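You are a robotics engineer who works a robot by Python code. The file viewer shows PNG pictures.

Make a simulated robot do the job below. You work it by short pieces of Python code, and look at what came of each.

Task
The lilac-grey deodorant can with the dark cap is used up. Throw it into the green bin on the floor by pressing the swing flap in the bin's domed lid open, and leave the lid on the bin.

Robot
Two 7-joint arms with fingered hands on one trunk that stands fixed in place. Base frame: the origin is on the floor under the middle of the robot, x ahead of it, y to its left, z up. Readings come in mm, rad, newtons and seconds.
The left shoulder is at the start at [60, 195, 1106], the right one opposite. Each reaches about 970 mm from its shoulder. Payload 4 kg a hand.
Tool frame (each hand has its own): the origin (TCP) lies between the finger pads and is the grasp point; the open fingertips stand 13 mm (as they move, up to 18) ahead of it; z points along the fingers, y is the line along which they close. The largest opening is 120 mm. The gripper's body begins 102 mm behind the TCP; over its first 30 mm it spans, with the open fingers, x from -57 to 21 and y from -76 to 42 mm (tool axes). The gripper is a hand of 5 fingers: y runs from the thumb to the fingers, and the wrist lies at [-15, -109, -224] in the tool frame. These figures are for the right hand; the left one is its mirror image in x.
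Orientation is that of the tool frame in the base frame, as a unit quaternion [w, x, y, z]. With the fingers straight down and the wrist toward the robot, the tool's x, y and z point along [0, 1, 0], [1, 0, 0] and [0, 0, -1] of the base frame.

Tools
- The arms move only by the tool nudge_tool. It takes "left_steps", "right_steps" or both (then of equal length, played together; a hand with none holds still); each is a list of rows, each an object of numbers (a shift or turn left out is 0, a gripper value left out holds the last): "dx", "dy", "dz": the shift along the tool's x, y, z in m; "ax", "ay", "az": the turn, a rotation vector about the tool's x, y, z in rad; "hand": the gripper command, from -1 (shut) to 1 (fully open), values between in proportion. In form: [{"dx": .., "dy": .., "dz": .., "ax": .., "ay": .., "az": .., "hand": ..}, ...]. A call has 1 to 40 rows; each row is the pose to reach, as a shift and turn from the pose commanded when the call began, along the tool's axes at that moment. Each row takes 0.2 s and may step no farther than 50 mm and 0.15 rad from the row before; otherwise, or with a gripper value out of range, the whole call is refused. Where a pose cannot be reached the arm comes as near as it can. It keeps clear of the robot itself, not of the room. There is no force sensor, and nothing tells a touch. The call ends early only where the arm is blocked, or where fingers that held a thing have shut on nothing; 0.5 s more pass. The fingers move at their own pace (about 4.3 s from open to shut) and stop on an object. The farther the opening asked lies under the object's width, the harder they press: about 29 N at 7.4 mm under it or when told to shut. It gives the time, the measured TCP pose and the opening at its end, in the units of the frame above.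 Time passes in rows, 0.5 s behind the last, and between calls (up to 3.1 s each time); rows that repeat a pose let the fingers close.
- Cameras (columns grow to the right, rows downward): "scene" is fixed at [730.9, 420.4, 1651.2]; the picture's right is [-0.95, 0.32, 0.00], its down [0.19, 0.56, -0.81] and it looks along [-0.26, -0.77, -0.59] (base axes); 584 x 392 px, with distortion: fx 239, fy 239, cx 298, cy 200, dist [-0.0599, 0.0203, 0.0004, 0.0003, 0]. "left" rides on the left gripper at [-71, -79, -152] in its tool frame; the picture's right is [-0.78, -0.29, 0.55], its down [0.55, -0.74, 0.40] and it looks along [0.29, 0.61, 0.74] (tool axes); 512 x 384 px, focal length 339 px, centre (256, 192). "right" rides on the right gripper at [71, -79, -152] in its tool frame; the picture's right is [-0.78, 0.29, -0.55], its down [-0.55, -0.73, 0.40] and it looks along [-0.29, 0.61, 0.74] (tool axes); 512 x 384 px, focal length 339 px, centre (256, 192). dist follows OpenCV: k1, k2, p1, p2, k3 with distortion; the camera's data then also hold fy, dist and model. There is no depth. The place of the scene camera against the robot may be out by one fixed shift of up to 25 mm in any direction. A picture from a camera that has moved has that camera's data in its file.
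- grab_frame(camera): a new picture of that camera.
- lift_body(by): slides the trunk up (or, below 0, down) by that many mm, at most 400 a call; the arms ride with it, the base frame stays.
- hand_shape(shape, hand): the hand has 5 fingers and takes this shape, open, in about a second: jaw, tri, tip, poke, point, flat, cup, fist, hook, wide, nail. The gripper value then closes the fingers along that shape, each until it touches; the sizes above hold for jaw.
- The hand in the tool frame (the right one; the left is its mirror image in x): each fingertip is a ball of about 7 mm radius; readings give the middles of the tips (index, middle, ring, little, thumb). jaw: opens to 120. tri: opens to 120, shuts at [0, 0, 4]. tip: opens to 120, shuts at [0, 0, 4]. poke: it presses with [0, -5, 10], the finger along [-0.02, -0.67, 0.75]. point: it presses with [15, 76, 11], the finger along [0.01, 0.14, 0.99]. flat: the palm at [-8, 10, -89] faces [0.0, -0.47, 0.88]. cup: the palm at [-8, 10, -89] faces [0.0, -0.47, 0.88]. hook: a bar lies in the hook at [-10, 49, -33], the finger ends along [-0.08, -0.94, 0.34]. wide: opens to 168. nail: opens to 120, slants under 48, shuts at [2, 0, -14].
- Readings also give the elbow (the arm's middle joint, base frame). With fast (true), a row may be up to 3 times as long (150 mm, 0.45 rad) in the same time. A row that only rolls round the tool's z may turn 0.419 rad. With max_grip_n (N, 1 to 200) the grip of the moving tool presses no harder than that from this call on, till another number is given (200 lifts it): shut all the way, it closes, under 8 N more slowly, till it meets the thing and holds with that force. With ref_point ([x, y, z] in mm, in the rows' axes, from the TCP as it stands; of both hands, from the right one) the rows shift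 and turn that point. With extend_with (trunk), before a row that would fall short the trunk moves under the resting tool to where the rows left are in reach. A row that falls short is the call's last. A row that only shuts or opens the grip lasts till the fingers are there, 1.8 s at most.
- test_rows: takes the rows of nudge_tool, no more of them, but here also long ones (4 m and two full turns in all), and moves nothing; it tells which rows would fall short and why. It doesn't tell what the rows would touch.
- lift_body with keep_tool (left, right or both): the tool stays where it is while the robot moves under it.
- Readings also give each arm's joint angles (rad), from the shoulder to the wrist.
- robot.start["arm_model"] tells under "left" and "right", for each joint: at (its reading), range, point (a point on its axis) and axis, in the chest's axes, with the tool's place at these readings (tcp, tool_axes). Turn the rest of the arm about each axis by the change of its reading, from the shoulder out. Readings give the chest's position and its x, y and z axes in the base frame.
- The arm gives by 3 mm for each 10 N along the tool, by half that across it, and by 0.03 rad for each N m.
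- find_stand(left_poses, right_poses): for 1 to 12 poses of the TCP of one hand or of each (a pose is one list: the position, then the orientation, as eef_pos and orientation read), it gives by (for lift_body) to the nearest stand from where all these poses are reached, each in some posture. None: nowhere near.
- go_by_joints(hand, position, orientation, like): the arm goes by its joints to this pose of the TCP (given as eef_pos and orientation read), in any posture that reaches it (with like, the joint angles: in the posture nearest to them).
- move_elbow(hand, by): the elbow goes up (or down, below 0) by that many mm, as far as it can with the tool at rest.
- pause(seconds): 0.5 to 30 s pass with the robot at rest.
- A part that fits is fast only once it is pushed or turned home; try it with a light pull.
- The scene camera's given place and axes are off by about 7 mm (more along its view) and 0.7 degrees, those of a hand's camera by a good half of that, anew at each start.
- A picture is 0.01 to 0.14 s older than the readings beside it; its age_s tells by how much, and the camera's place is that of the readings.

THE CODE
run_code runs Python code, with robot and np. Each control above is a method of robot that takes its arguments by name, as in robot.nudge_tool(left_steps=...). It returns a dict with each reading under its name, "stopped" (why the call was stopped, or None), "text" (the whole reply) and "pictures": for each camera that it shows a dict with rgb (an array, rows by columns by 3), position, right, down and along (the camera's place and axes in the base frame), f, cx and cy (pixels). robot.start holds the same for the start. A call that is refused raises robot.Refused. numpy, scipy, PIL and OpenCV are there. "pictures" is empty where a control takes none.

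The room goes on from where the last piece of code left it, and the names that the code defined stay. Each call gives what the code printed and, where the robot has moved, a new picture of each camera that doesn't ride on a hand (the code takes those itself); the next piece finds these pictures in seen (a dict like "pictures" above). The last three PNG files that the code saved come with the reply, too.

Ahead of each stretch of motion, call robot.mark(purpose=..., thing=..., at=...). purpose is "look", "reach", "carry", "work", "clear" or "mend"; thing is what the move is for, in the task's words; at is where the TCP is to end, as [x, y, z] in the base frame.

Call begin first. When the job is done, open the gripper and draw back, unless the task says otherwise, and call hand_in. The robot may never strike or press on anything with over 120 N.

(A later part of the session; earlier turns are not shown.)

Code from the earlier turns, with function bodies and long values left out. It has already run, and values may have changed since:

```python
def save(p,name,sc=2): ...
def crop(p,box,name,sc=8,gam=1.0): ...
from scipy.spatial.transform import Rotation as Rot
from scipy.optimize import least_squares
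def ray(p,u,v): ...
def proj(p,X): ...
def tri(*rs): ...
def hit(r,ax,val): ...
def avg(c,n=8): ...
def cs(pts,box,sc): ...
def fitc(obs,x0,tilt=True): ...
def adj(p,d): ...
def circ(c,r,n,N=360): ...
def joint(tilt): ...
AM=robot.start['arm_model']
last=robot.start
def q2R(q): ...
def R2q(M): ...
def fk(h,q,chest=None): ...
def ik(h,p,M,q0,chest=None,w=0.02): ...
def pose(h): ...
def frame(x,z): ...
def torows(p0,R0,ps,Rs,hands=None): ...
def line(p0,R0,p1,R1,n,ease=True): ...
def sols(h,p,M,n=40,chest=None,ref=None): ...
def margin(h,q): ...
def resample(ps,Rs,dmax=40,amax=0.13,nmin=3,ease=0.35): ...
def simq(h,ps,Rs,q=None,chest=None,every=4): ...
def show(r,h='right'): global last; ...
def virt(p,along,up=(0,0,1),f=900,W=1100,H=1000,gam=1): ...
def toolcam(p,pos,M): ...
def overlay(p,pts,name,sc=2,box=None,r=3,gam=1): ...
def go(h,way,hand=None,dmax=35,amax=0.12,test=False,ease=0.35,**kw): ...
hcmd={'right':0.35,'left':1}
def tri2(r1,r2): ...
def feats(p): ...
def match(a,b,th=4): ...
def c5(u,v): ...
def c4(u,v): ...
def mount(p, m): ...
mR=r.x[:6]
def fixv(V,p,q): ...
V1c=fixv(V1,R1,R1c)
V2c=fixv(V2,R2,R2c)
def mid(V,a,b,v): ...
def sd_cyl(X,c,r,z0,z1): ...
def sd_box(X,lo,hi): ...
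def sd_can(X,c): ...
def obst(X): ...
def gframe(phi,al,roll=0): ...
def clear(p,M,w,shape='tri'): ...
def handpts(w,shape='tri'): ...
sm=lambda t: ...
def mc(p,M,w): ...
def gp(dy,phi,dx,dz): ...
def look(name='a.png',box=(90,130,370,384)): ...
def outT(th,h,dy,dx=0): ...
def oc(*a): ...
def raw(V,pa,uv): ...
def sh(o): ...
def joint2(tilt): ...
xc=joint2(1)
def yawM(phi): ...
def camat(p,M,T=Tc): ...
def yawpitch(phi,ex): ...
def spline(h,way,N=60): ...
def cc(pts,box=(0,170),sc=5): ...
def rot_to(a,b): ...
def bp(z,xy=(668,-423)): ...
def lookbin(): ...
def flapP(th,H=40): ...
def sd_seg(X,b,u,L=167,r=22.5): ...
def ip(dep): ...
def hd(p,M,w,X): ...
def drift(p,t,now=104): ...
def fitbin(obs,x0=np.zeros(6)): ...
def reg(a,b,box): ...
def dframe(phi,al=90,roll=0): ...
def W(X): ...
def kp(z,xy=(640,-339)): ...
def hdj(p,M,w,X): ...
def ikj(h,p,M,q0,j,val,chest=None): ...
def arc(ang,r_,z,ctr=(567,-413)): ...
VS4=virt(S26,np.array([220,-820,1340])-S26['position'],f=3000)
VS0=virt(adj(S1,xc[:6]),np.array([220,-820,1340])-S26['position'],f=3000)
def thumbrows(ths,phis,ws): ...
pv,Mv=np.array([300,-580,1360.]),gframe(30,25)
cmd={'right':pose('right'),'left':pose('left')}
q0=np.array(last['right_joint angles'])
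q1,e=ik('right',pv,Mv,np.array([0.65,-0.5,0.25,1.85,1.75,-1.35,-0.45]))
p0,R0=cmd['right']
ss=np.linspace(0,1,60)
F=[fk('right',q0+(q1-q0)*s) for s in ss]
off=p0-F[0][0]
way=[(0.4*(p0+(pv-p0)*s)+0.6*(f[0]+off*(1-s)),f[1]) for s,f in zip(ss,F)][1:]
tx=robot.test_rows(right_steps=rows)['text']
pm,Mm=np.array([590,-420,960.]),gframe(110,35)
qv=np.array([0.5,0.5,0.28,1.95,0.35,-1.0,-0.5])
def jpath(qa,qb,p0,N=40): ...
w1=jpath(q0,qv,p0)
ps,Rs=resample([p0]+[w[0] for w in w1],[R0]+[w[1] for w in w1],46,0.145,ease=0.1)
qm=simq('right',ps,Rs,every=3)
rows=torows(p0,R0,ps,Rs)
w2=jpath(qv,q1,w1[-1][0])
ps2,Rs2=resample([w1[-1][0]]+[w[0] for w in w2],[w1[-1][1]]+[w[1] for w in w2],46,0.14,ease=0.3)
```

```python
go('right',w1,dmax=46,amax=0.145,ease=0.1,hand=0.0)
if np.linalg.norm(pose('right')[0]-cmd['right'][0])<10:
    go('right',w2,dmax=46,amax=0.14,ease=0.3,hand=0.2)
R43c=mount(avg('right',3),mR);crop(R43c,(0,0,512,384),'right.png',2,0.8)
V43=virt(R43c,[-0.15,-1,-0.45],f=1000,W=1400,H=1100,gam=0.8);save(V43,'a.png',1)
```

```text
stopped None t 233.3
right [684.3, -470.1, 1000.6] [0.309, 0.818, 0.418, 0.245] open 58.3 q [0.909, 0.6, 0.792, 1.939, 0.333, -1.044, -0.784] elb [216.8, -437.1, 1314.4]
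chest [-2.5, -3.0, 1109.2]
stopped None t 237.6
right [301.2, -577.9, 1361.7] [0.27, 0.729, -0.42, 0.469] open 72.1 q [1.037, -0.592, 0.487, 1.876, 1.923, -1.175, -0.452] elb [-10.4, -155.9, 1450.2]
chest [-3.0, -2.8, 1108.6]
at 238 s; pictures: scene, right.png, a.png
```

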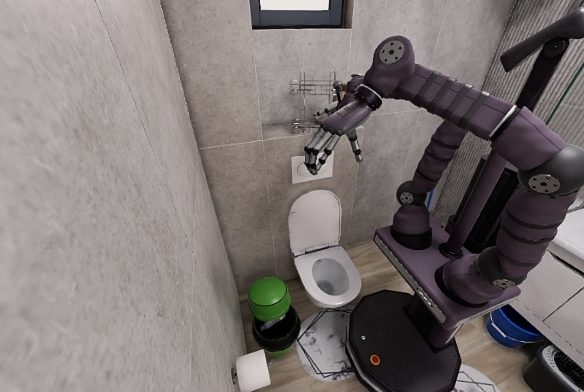

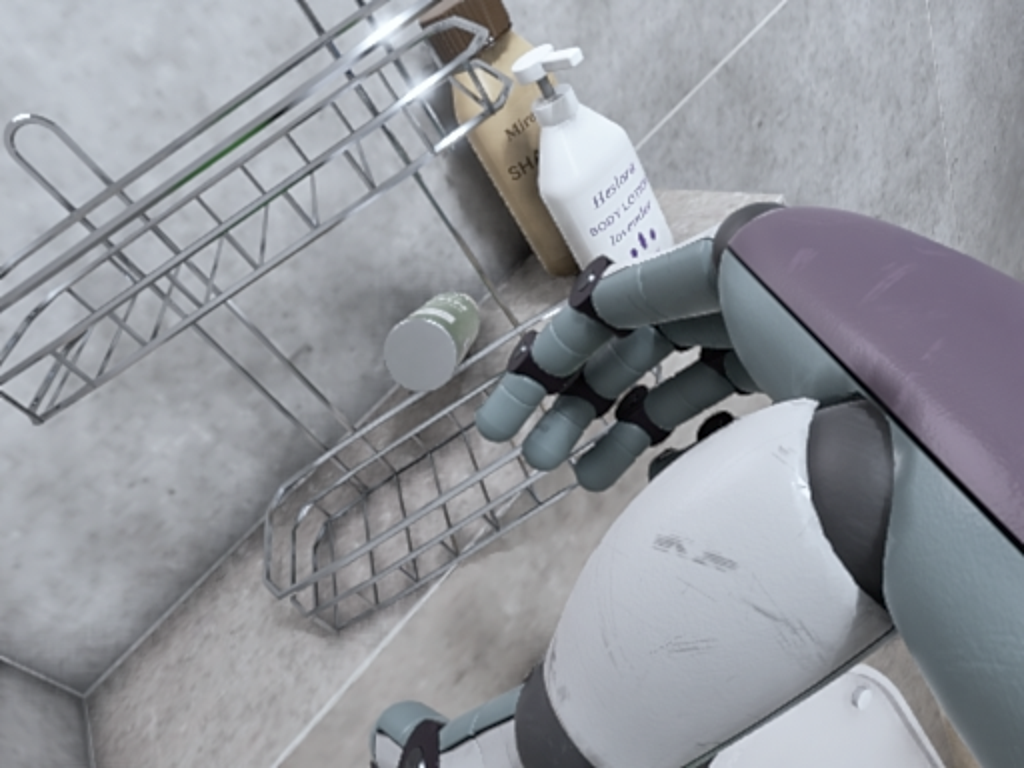

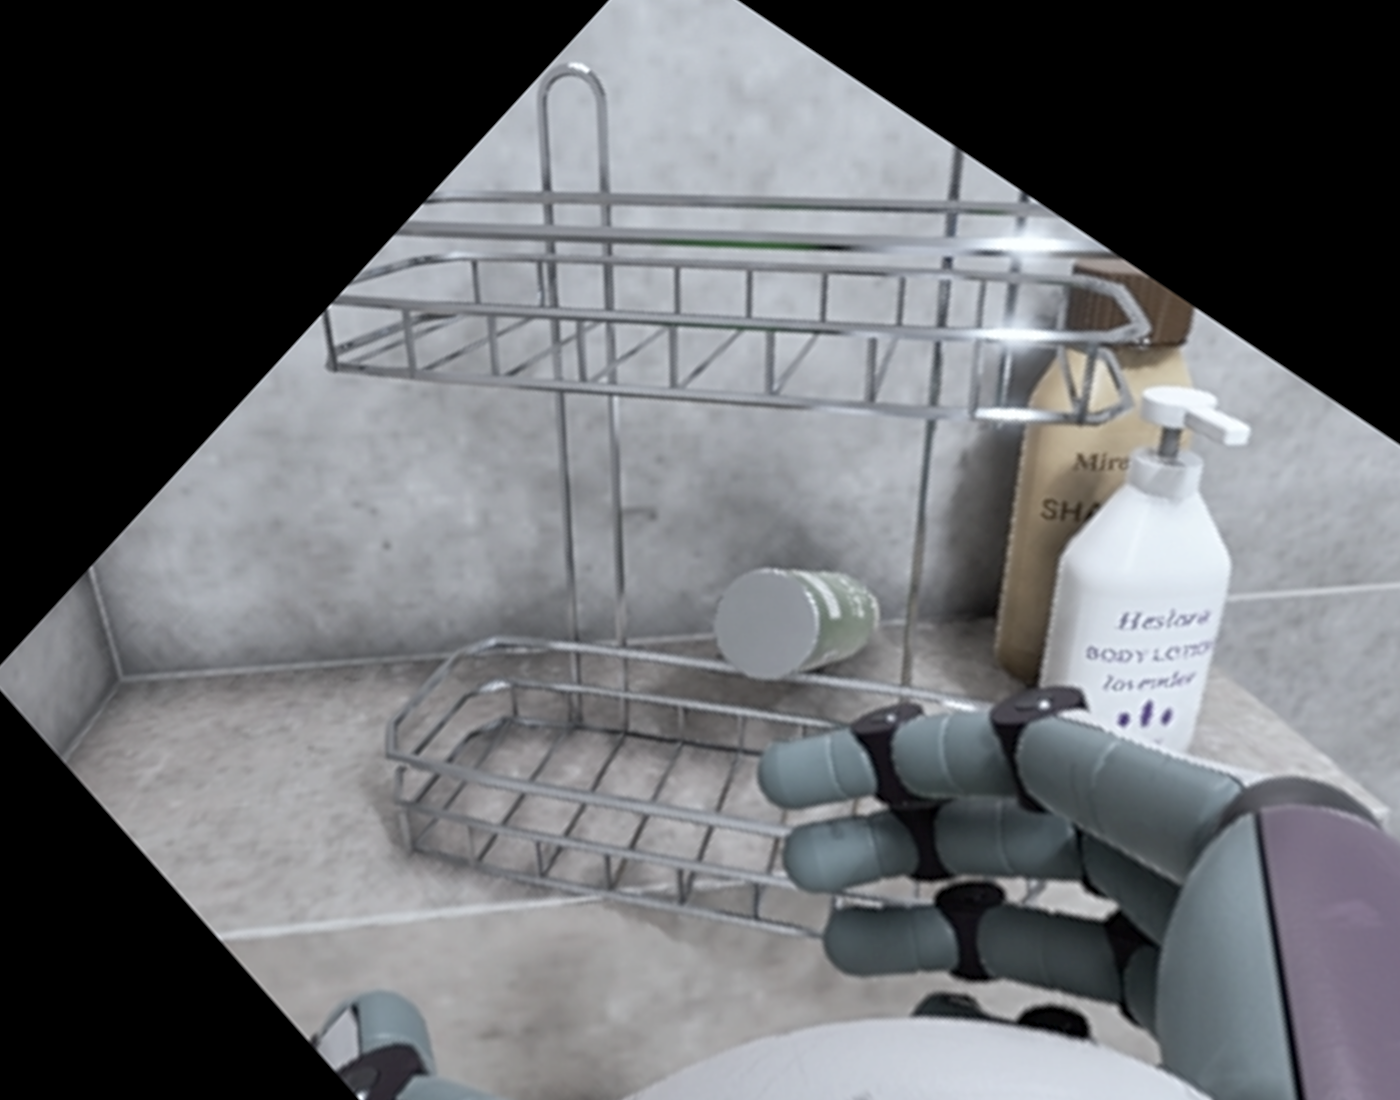

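```python
import time
print(cmd,hcmd)
save(V43,'a.png',1); save(VS4,'b.png',1); save(VS0,'c.png',1)
```

```text
{'right': (array([ 300.   , -580.001, 1360.   ]), array([[ 0.211, -0.866,  0.453],
       [-0.366, -0.5  , -0.785],
       [ 0.906, -0.   , -0.423]])), 'left': (array([ 482.6,  -68. , 1382.9]), array([[ 0.001,  1.   ,  0.001],
       [ 1.   , -0.001,  0.001],
       [ 0.001,  0.001, -1.   ]]))} {'right': 0.2, 'left': 1}
at 238 s; pictures: a.png, b.png, c.png
```

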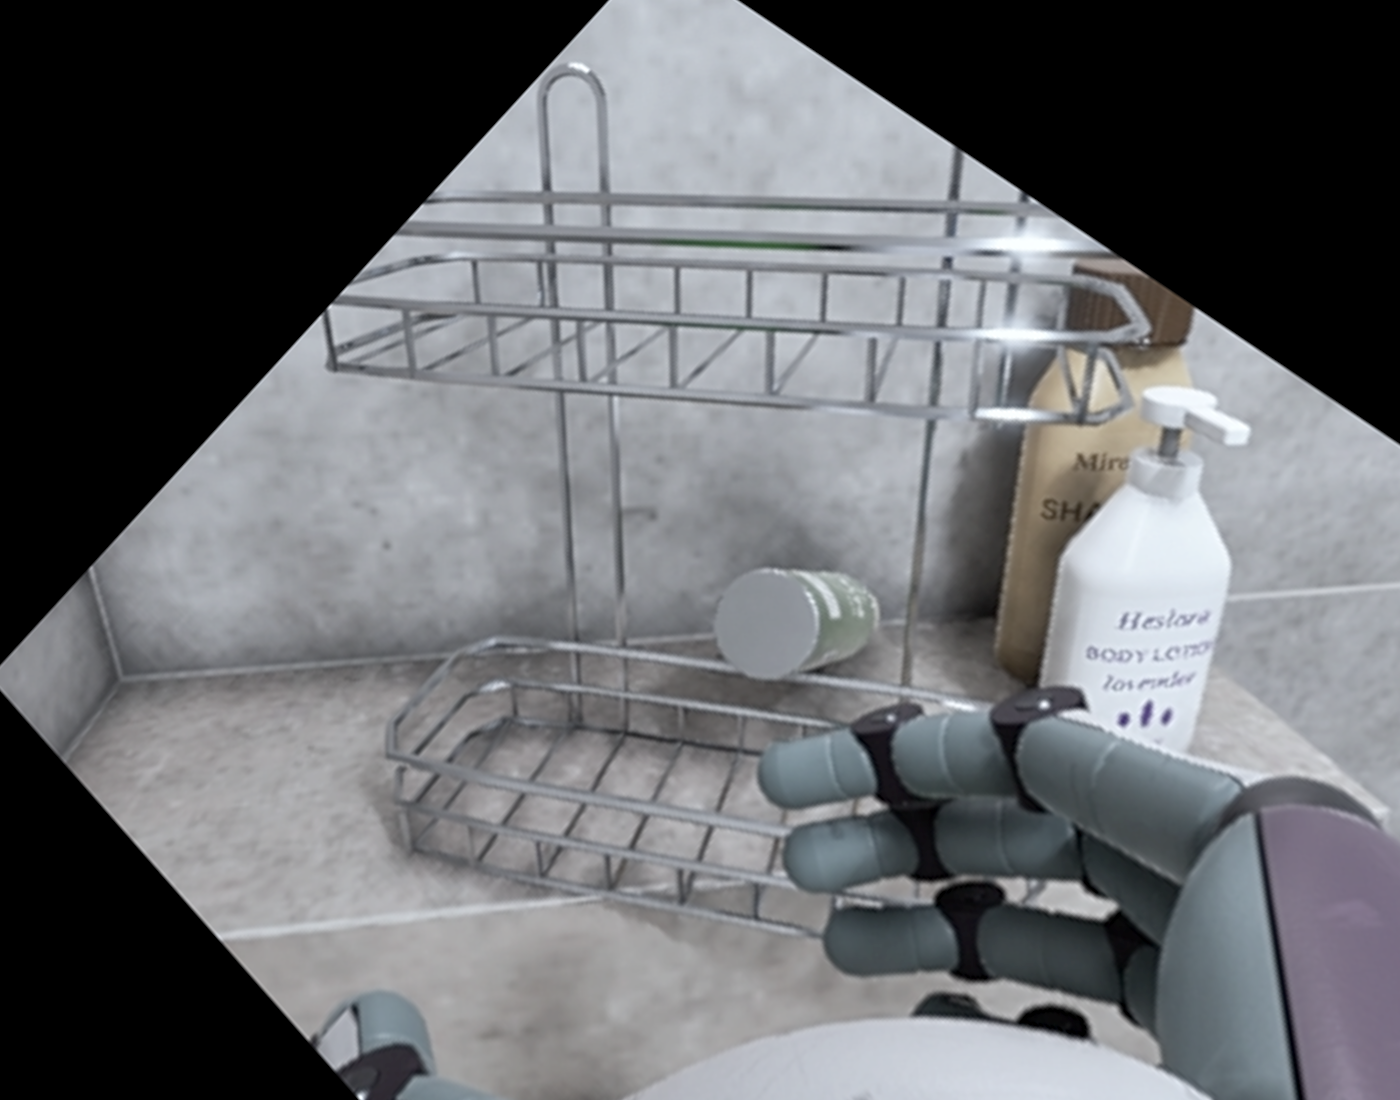

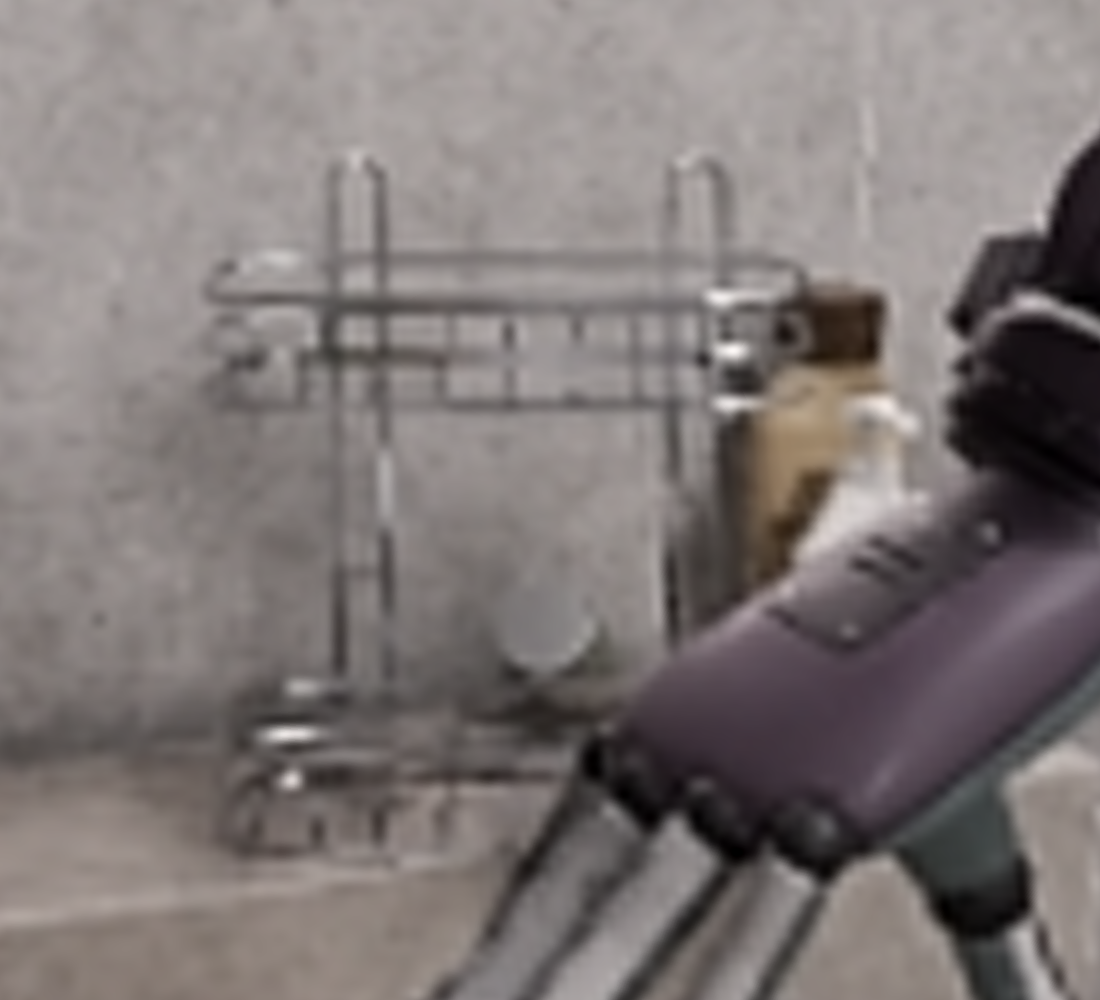

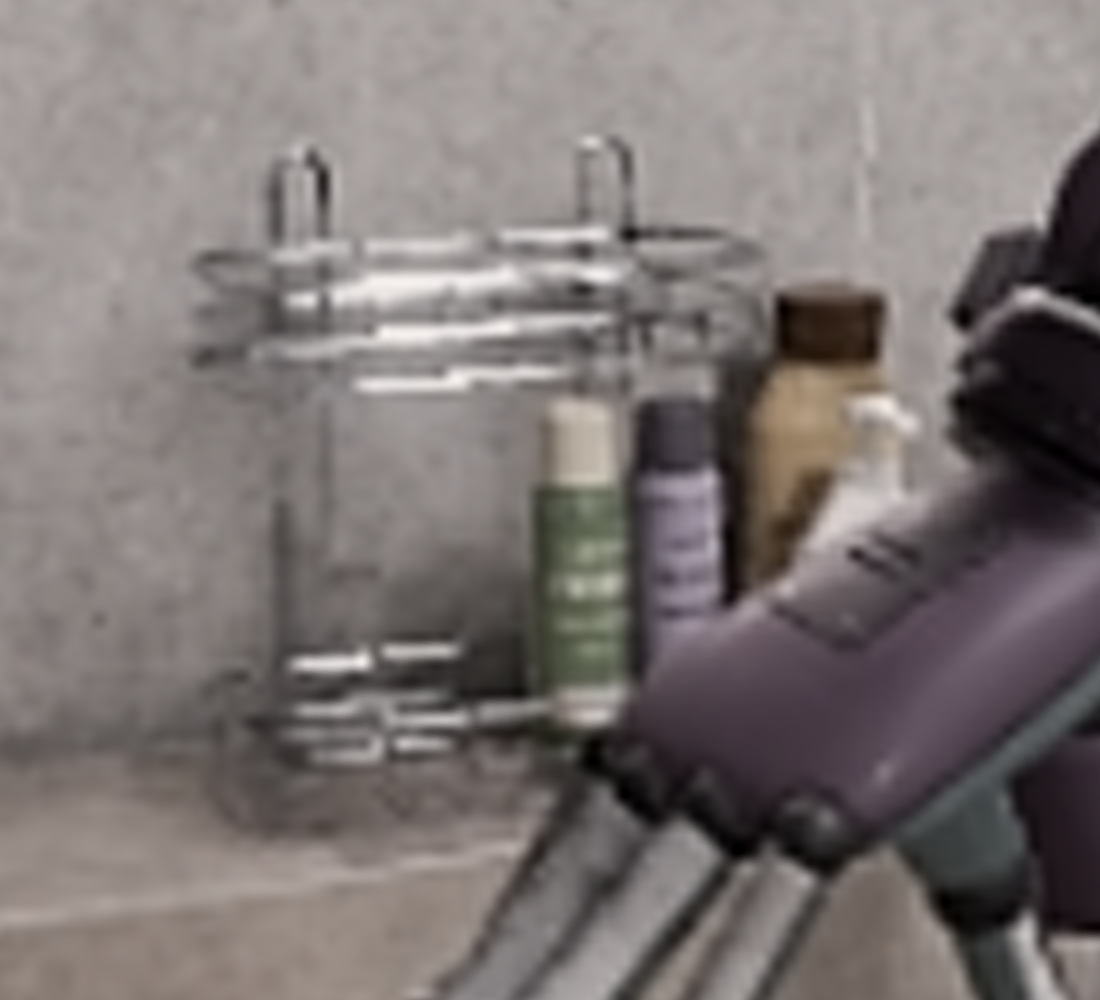

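```python
print('can bottom',tri(ray(V43,767,622),ray(VS4,548,620)))
print('hook',tri(ray(V43,572,65),ray(VS4,358,152)))
print(V43['position'],V43['f'],V43['along'])
o,d=ray(V43,767,622);print('by size',o+d*V43['f']*45/108)
save(V1c,'a.png',1);save(V2c,'b.png',1)
crop(V43,(660,520,960,740),'c.png',4)
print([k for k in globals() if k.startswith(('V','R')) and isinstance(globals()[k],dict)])
```

```text
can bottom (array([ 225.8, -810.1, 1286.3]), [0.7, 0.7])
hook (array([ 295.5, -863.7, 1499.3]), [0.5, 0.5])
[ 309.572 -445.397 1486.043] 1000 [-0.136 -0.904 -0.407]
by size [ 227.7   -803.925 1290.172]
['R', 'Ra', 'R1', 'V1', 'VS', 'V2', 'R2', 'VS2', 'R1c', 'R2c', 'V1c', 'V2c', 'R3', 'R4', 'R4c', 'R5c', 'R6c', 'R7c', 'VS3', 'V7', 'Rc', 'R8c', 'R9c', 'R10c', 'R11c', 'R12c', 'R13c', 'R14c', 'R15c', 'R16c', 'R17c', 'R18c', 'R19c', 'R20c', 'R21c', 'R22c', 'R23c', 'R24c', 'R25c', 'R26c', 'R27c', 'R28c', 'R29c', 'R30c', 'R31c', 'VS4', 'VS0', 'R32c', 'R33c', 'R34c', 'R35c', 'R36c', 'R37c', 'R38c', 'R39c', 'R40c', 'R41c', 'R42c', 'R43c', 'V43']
at 238 s; pictures: a.png, b.png, c.png
```

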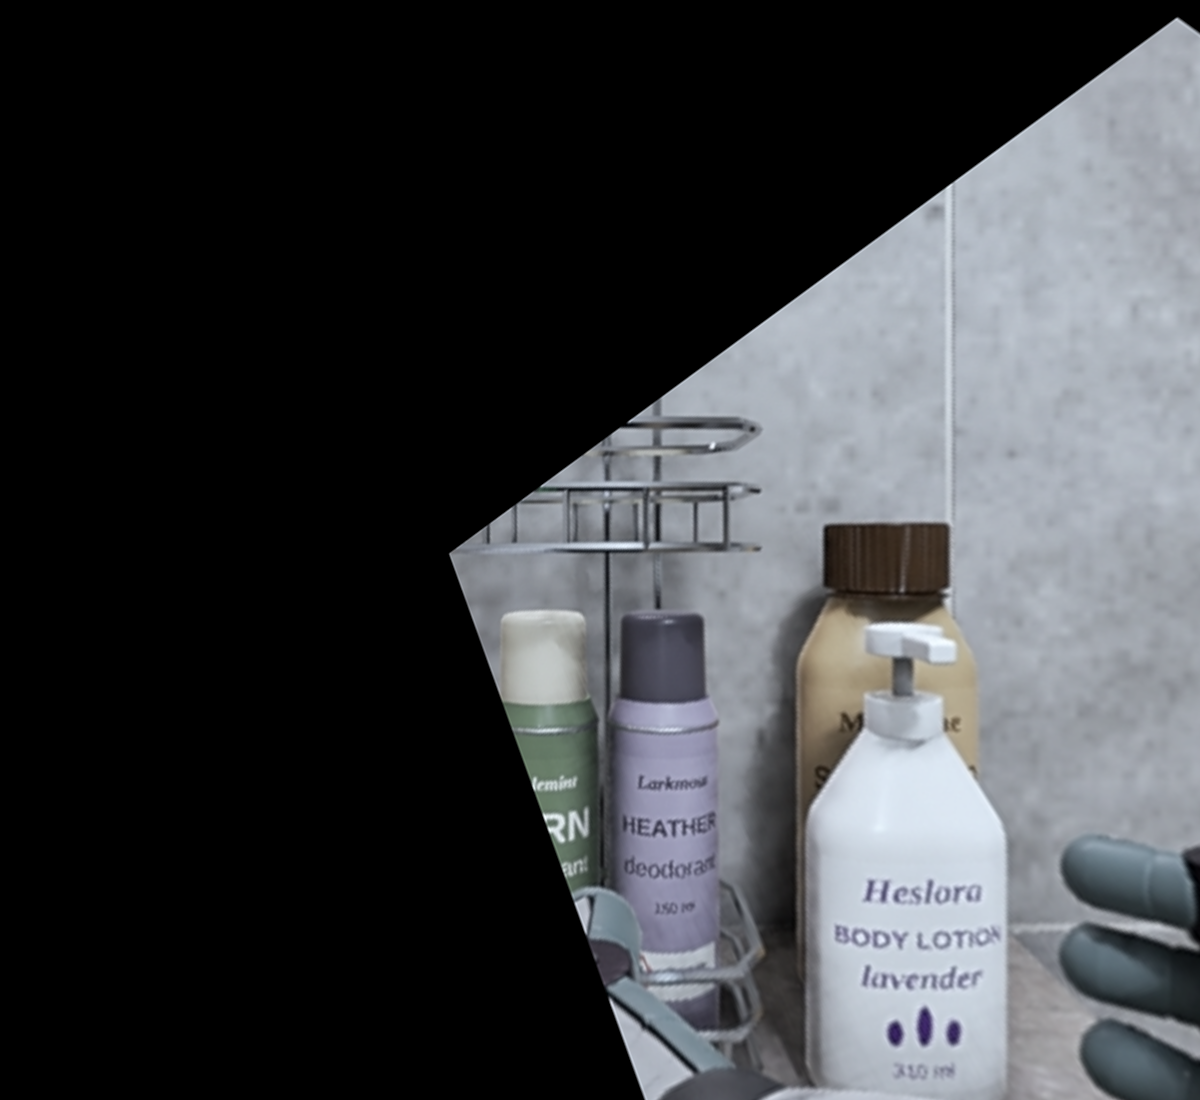

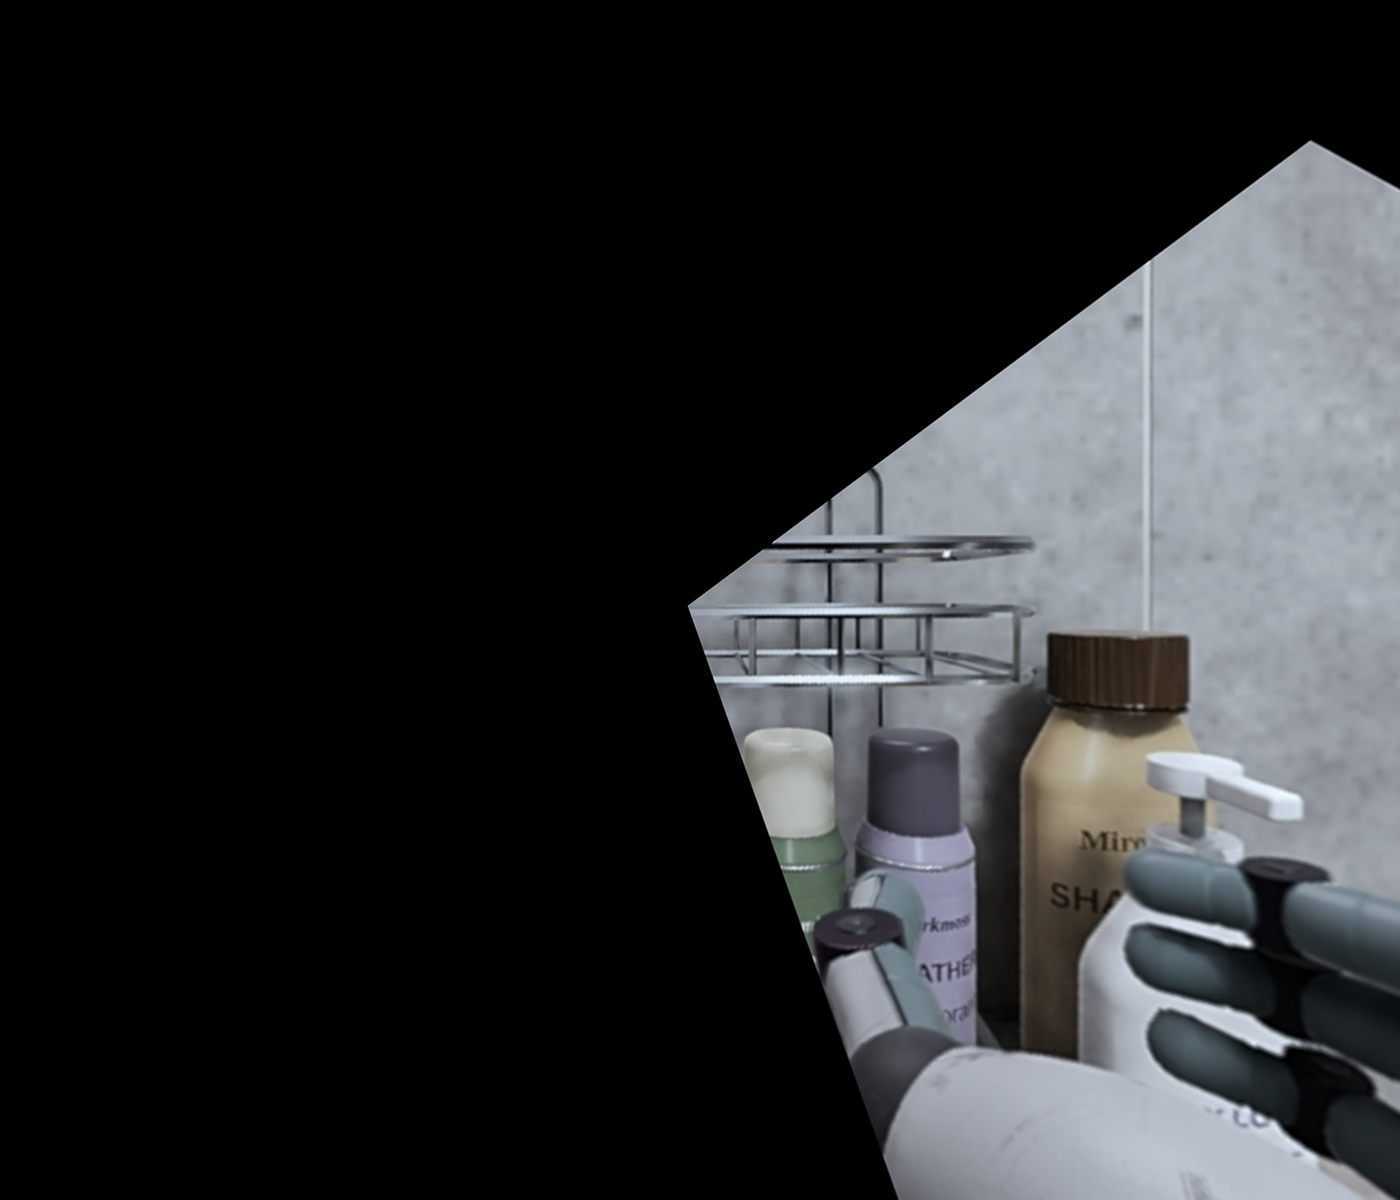

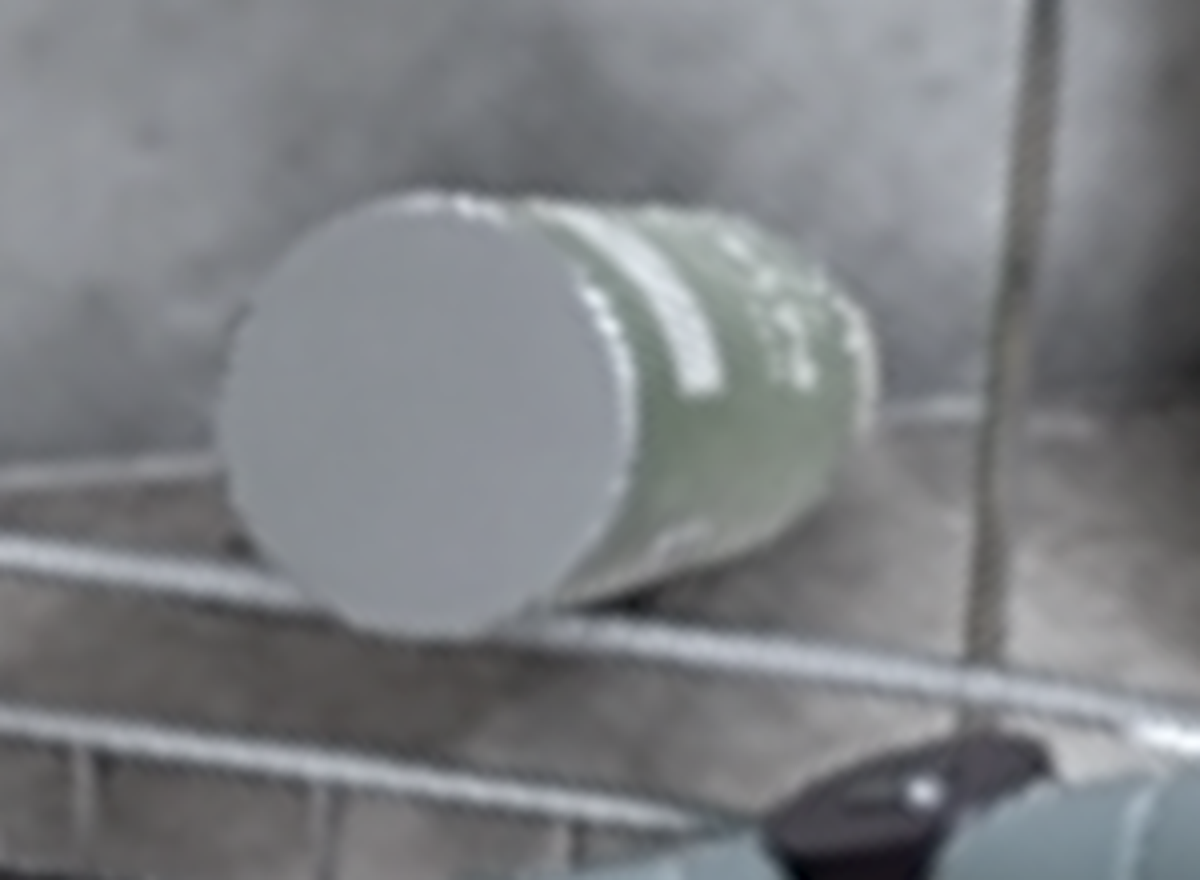

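```python
for n,uv,z in [('L1',(390,752),1252),('L2',(392,722),1252),('L3',(470,647),1252),('L4',(498,640),1252),('backmid',(700,660),1252),('back r',(905,690),1252),('back r2',(980,705),1252),('front',(600,797),1252),('front2',(780,829),1252),
  ('bf',(412,850),1209),('bf2',(820,933),1209),('bb',(512,720),1209),('bb2',(760,752),1209),
  ('uf',(333,367),1405),('uf2',(1085,420),1405),('uf3',(1128,407),1405),('um1',(1108,337),1427),('um2',(1146,325),1427),('um3',(1118,288),1427),('um4',(1080,279),1427),('um5',(470,257),1427),('um6',(430,260),1427)]:
    print(n,hit(ray(V43,*uv),2,z))
print('hookR now',hit(ray(VS4,698,157),2,1499),'hookL now',hit(ray(VS4,358,152),2,1499))
print('hookR 0',hit(ray(VS0,606,138),1,-900),'hookL 0',hit(ray(VS0,301,147),1,-900))
for uv in [(560,400),(614,400),(932,420),(1007,380)]:
    o,d=ray(V43,*uv);print(uv,[hit((o,d),1,y) for y in(-870,-860,-800,-790)])
print('cap?',[hit(ray(V43,848,613),2,z) for z in (1215,1220,1225,1230,1240)])
print('wall',hit(ray(V43,400,660),2,1203),hit(ray(V43,900,623),2,1203),hit(ray(V43,122,680),2,1203),hit(ray(V43,300,932),2,1203),hit(ray(V43,560,903),2,1203))
```

```text
L1 [ 382.1 -789.2 1252. ]
L2 [ 384.1 -810.8 1252. ]
L3 [ 355.8 -870.1 1252. ]
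L4 [ 342.9 -875.  1252. ]
backmid [ 250.1 -842.  1252. ]
back r [ 165.2 -803.1 1252. ]
back r2 [ 137.5 -786.8 1252. ]
front [ 301.5 -748.6 1252. ]
front2 [ 239.6 -721.2 1252. ]
bf [ 377.7 -781.4 1209. ]
bf2 [ 224.9 -713.4 1209. ]
bb [ 339.5 -870.9 1209. ]
bb2 [ 224.  -826.6 1209. ]
uf [ 382.8 -794.6 1405. ]
uf2 [ 162.  -698.5 1405. ]
uf3 [ 142.9 -709.  1405. ]
um1 [ 155.9 -704.1 1427. ]
um2 [ 136.2 -717.9 1427. ]
um3 [ 110.2 -779.7 1427. ]
um4 [ 113.6 -800.5 1427. ]
um5 [ 341.1 -894.1 1427. ]
um6 [ 357.1 -887.4 1427. ]
hookR now [ 163.  -785.7 1499. ] hookL now [ 296.  -862.9 1499. ]
hookR 0 [ 157.  -900.  1495.6] hookL 0 [ 310.7 -900.  1498. ]
(560, 400) [array([ 306.9, -870. , 1369.8]), array([ 307. , -860. , 1372.5]), array([ 307.4, -800. , 1389. ]), array([ 307.4, -790. , 1391.7])]
(614, 400) [array([ 283.7, -870. , 1368.9]), array([ 284.3, -860. , 1371.6]), array([ 288. , -800. , 1388.2]), array([ 288.6, -790. , 1390.9])]
(932, 420) [array([ 137.8, -870. , 1353.4]), array([ 141.8, -860. , 1356.5]), array([ 166.1, -800. , 1375.3]), array([ 170.1, -790. , 1378.4])]
(1007, 380) [array([ 103.6, -870. , 1370.9]), array([ 108.4, -860. , 1373.6]), array([ 137.5, -800. , 1389.9]), array([ 142.4, -790. , 1392.6])]
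cap? [array([ 147.2, -945.4, 1215. ]), array([ 150.2, -936.2, 1220. ]), array([ 153.2, -927. , 1225. ]), array([ 156.2, -917.7, 1230. ]), array([ 162.2, -899.3, 1240. ])]
wall [ 403.2 -949.9 1203. ] [ 112.9 -950.4 1203. ] [ 548.7 -950.2 1203. ] [ 415.6 -748.5 1203. ] [ 319.  -749.1 1203. ]
at 238 s; pictures: none, as the robot has not moved
```

```python
S5=adj(avg('scene',8),xc[:6]);save(S5,'a.png',2)
pl,Ml=pose('left');pr,Mr=pose('right')
cl=pl+Ml@[-71,-79,-152];cr=pr+Mr@[71,-79,-152]
v=virt(S5,cl-S5['position'],f=1500,W=1000,H=1000,gam=0.6);overlay(v,np.vstack([circ(cl,25,cl-S5['position'],40),[cl,pl]]),'b.png',1)
v=virt(S5,cr-S5['position'],f=2500,W=1000,H=1000,gam=0.6);overlay(v,np.vstack([circ(cr,25,cr-S5['position'],40),[cr,pr]]),'c.png',1)
print(AM['right']['range'],AM['left']['range']);print(last['text'])
```

```text
[[-2.25147, 2.25147], [-1.46608, 2.05949], [-2.56563, 2.56563], [0.03491, 2.56563], [-2.86234, 2.86234], [-2.00713, 2.00713], [-3.00197, 3.00197]] [[-2.25147, 2.25147], [-1.46608, 2.05949], [-2.56563, 2.56563], [0.03491, 2.56563], [-2.86234, 2.86234], [-2.00713, 2.00713], [-3.00197, 3.00197]]
time: 237.6
left_eef_pos: [482.8, -68.2, 1383.0]
left_orientation: [0.0, 0.708, 0.707, 0.001]
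left_opening: 119.7
left_shape: jaw
left_fingertips: [[-5.5, 67.1, 5.1], [11.6, 67.1, 4.6], [28.2, 67.9, 0.5], [42.1, 68.8, -17.9], [-0.4, -67.1, 2.3]]
left_joint angles: [-0.654, 0.342, 0.464, 1.306, -0.873, 1.51, 1.023]
left_elbow: [170.6, 205.9, 1441.6]
right_eef_pos: [301.2, -577.9, 1361.7]
right_orientation: [0.27, 0.729, -0.42, 0.469]
right_opening: 72.1
right_shape: jaw
right_fingertips: [[6.3, 43.0, 4.9], [-11.7, 42.6, 5.6], [-27.9, 42.0, -0.9], [-42.0, 46.2, -15.2], [-1.4, -44.5, 4.8]]
right_joint angles: [1.037, -0.592, 0.487, 1.876, 1.923, -1.175, -0.452]
right_elbow: [-10.4, -155.9, 1450.2]
right joints allow a turn about the tool's z of: [4.538, -5.934]
trunk travel left (down, up): [-528.0, 62.0]
chest position: [-3.0, -2.8, 1108.6]
chest axes: [[1.0, -0.0001, 0.0032], [0.0001, 1.0, 0.0032], [-0.0032, -0.0032, 1.0]]
at 242 s; pictures: a.png, b.png, c.png
```

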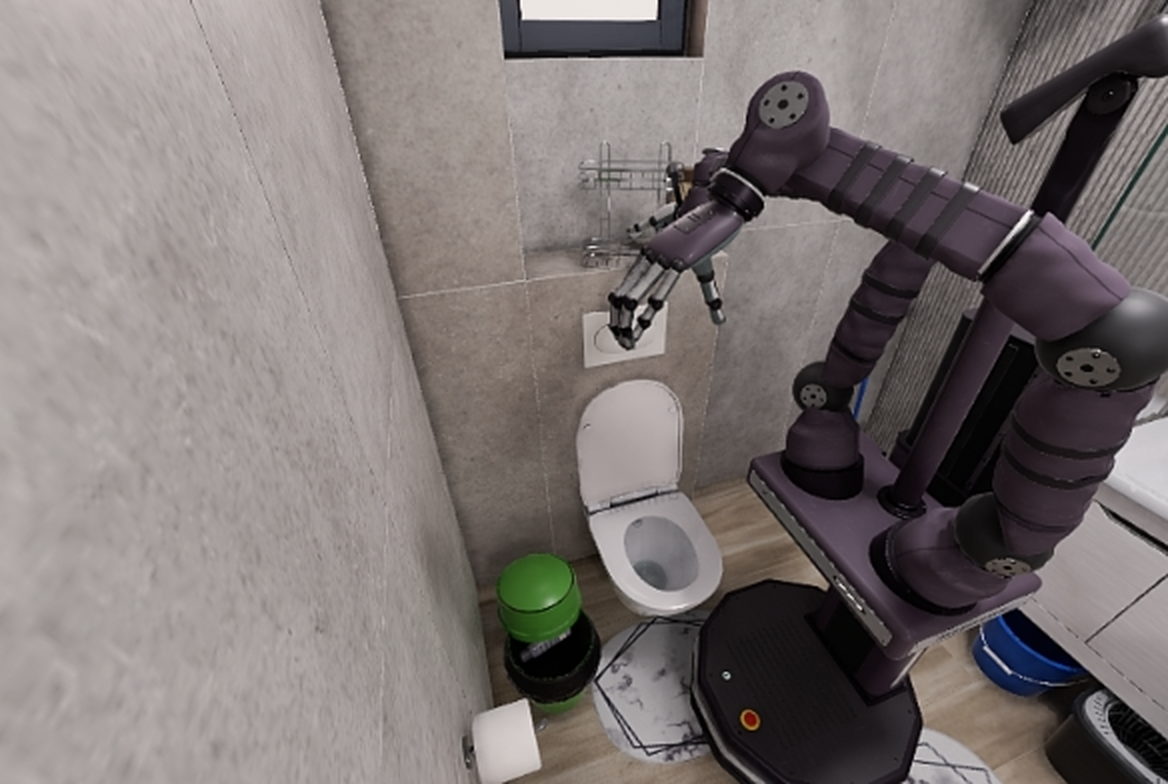

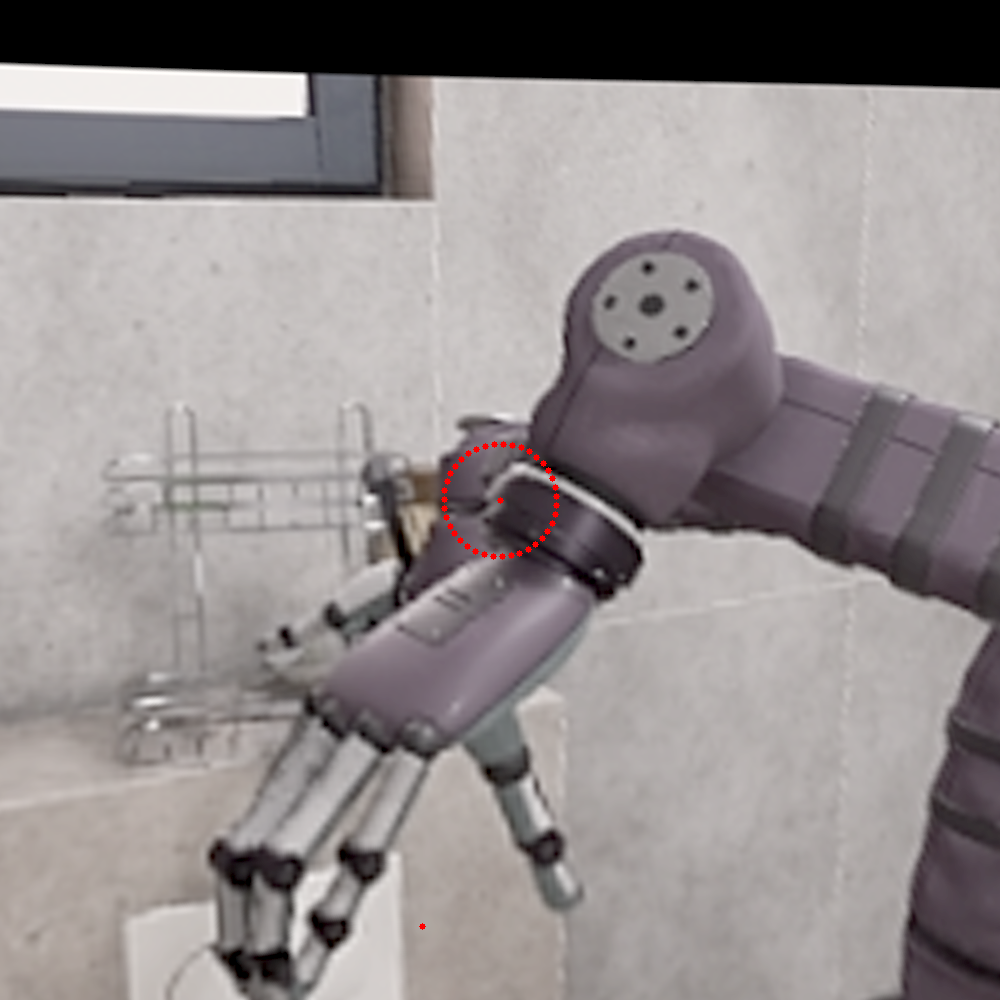

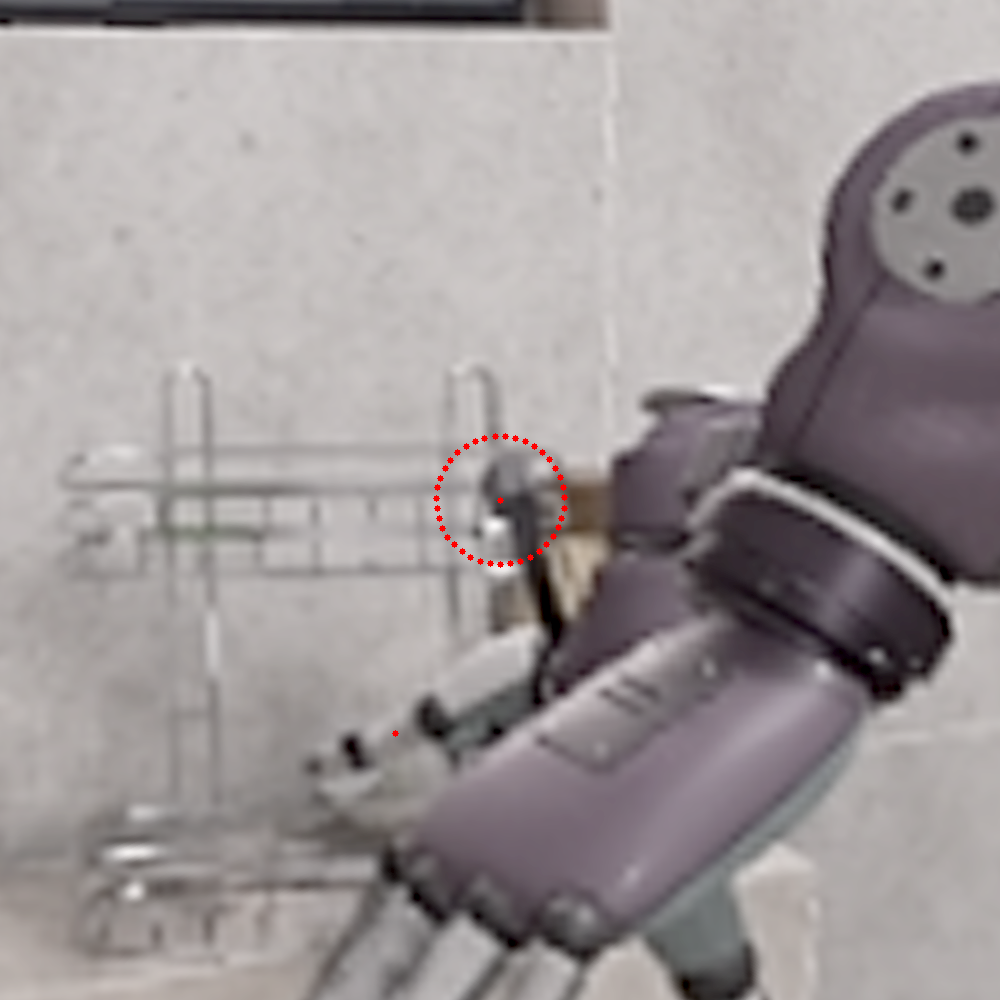

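```python
def Rz(a): return Rot.from_rotvec([0,0,np.radians(a)]).as_matrix()
def rackpts(g,pose_):
    a,b,c,a0,b0,hk,hw,hy=g
    def octa(a,b,z): return np.array([(a-c,b,z),(a,b-c,z),(a,-b+c,z),(a-c,-b,z),(-a+c,-b,z),(-a,-b+c,z),(-a,b-c,z),(-a+c,b,z)])
    O={z:octa(*( (a0,b0) if z in(1209,1405) else (a,b)),z) for z in(1209,1230,1252,1405,1427,1451)}
    T=lambda X:(np.array(X,float)-[0,0,1205])@(Rz(pose_[2])@Rot.from_rotvec(np.radians([pose_[3],pose_[4],0])).as_matrix()).T+[pose_[0],pose_[1],1205+pose_[5]]
    return {z:T(o) for z,o in O.items()},T
obsV=[(1252,0,(390,752)),(1252,1,(392,722)),(1252,2,(470,647)),(1252,3,(498,640)),(1209,0,(412,850)),(1209,3,(512,720)),(1405,0,(333,367)),(1405,7,(1085,420)),(1405,6,(1128,407)),(1427,7,(1108,337)),(1427,6,(1146,325)),(1427,5,(1118,288)),(1427,4,(1080,279)),(1427,3,(470,257)),(1427,2,(430,260))]
def res(x):
    g=x[:8];O,T=rackpts(g,x[8:14]);r=[]
    for z,i,uv in obsV: r+=list(proj(V43,O[z][i])[0]-uv)
    hl,hr=T([g[5],-g[7],1497]),T([-g[5],-g[7],1497])
    r+=list(proj(V43,hl)[0]-(572,65))+list(proj(VS4,hl)[0]-(358,152))+list(proj(VS4,hr)[0]-(698,157))
    def dl(p,A,B,uv):
        a,b=proj(p,np.array([A,B]));d=(b-a)/np.linalg.norm(b-a);e=np.array(uv)-a;return d[0]*e[1]-d[1]*e[0]
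    for sx,uv in[(g[5]+g[6],(560,400)),(g[5]-g[6],(614,400)),(g[5]+g[6],(572,620)),(g[5]-g[6],(621,620)),(-g[5]+g[6],(932,420)),(-g[5]+g[6],(908,660)),(-g[5]-g[6],(1023,200))]:
        r.append(dl(V43,T([sx,-g[7],1250]),T([sx,-g[7],1450]),uv))
    for z,i,j,uv in[(1252,3,4,(700,660)),(1252,3,4,(905,690)),(1252,0,7,(600,797)),(1252,0,7,(780,829)),(1209,0,7,(820,933)),(1451,0,7,(700,240)),(1451,3,4,(700,201))]: r.append(dl(V43,O[z][i],O[z][j],uv))
    return np.r_[r,x[11:13]*3,x[13]*0.5]
s_=least_squares(res,[137,48,15,130,42,77,12,50,247,-785,-24.5,0,0,0]);print(s_.x.round(1),np.abs(s_.fun).max(),s_.fun.round(0))
G=s_.x[:8];RP1=s_.x[8:]
def wires(g,pose_,n=25):
    O,T=rackpts(g,pose_);W=[np.linspace(o[i],o[(i+1)%8],n if i in(3,7) else 5) for o in O.values() for i in range(8)]
    W+=[np.linspace(T([s*g[5]+t*g[6],-g[7],1210]),T([s*g[5]+t*g[6],-g[7],1490]),20) for s in(-1,1) for t in(-1,1)]
    return np.vstack(W)
def canpts(b,a,N=40): return np.vstack([circ(b+a*s,r,a,N) for s,r in[(0,21.5),(3,22.5),(120,22.5),(131,18),(165,16)]])
cb=np.array([226.5,-808,1287.5]);ca=np.array([149,-939,1219.])-cb;ca/=np.linalg.norm(ca)
overlay(V43,np.vstack([wires(G,RP1),canpts(cb,ca)]),'a.png',1,r=2)
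RP0=np.array([234,-900+G[7],0,0,0,RP1[5]])
overlay(VS0,wires(G,RP0),'b.png',1,r=2);overlay(V1c,wires(G,RP0),'c.png',1,r=2)
```

```text
[ 128.6   48.5   11.8  127.1   49.8   80.3   12.6   74.1  253.  -777.8  -24.6    0.4    0.2    3.2] 11.529133108139035 [  4.   2.  -8.  11.   1.   0.   8.  -1.  -4.  -4.   4.  -5.   5.  -1.   1.   0.   1.   5.  -3.   0.   2.   6.   4.   1.   2.   3.   1.   1.   0.
   1.  -1.   2. -12.  -5.   1. -10.  -0.   1.  -1.  -0.   4.   3.   4.  -7.  -7.   5.   4.   2.  11.   1.   1.   1.   2.]
at 242 s; pictures: a.png, b.png, c.png
```

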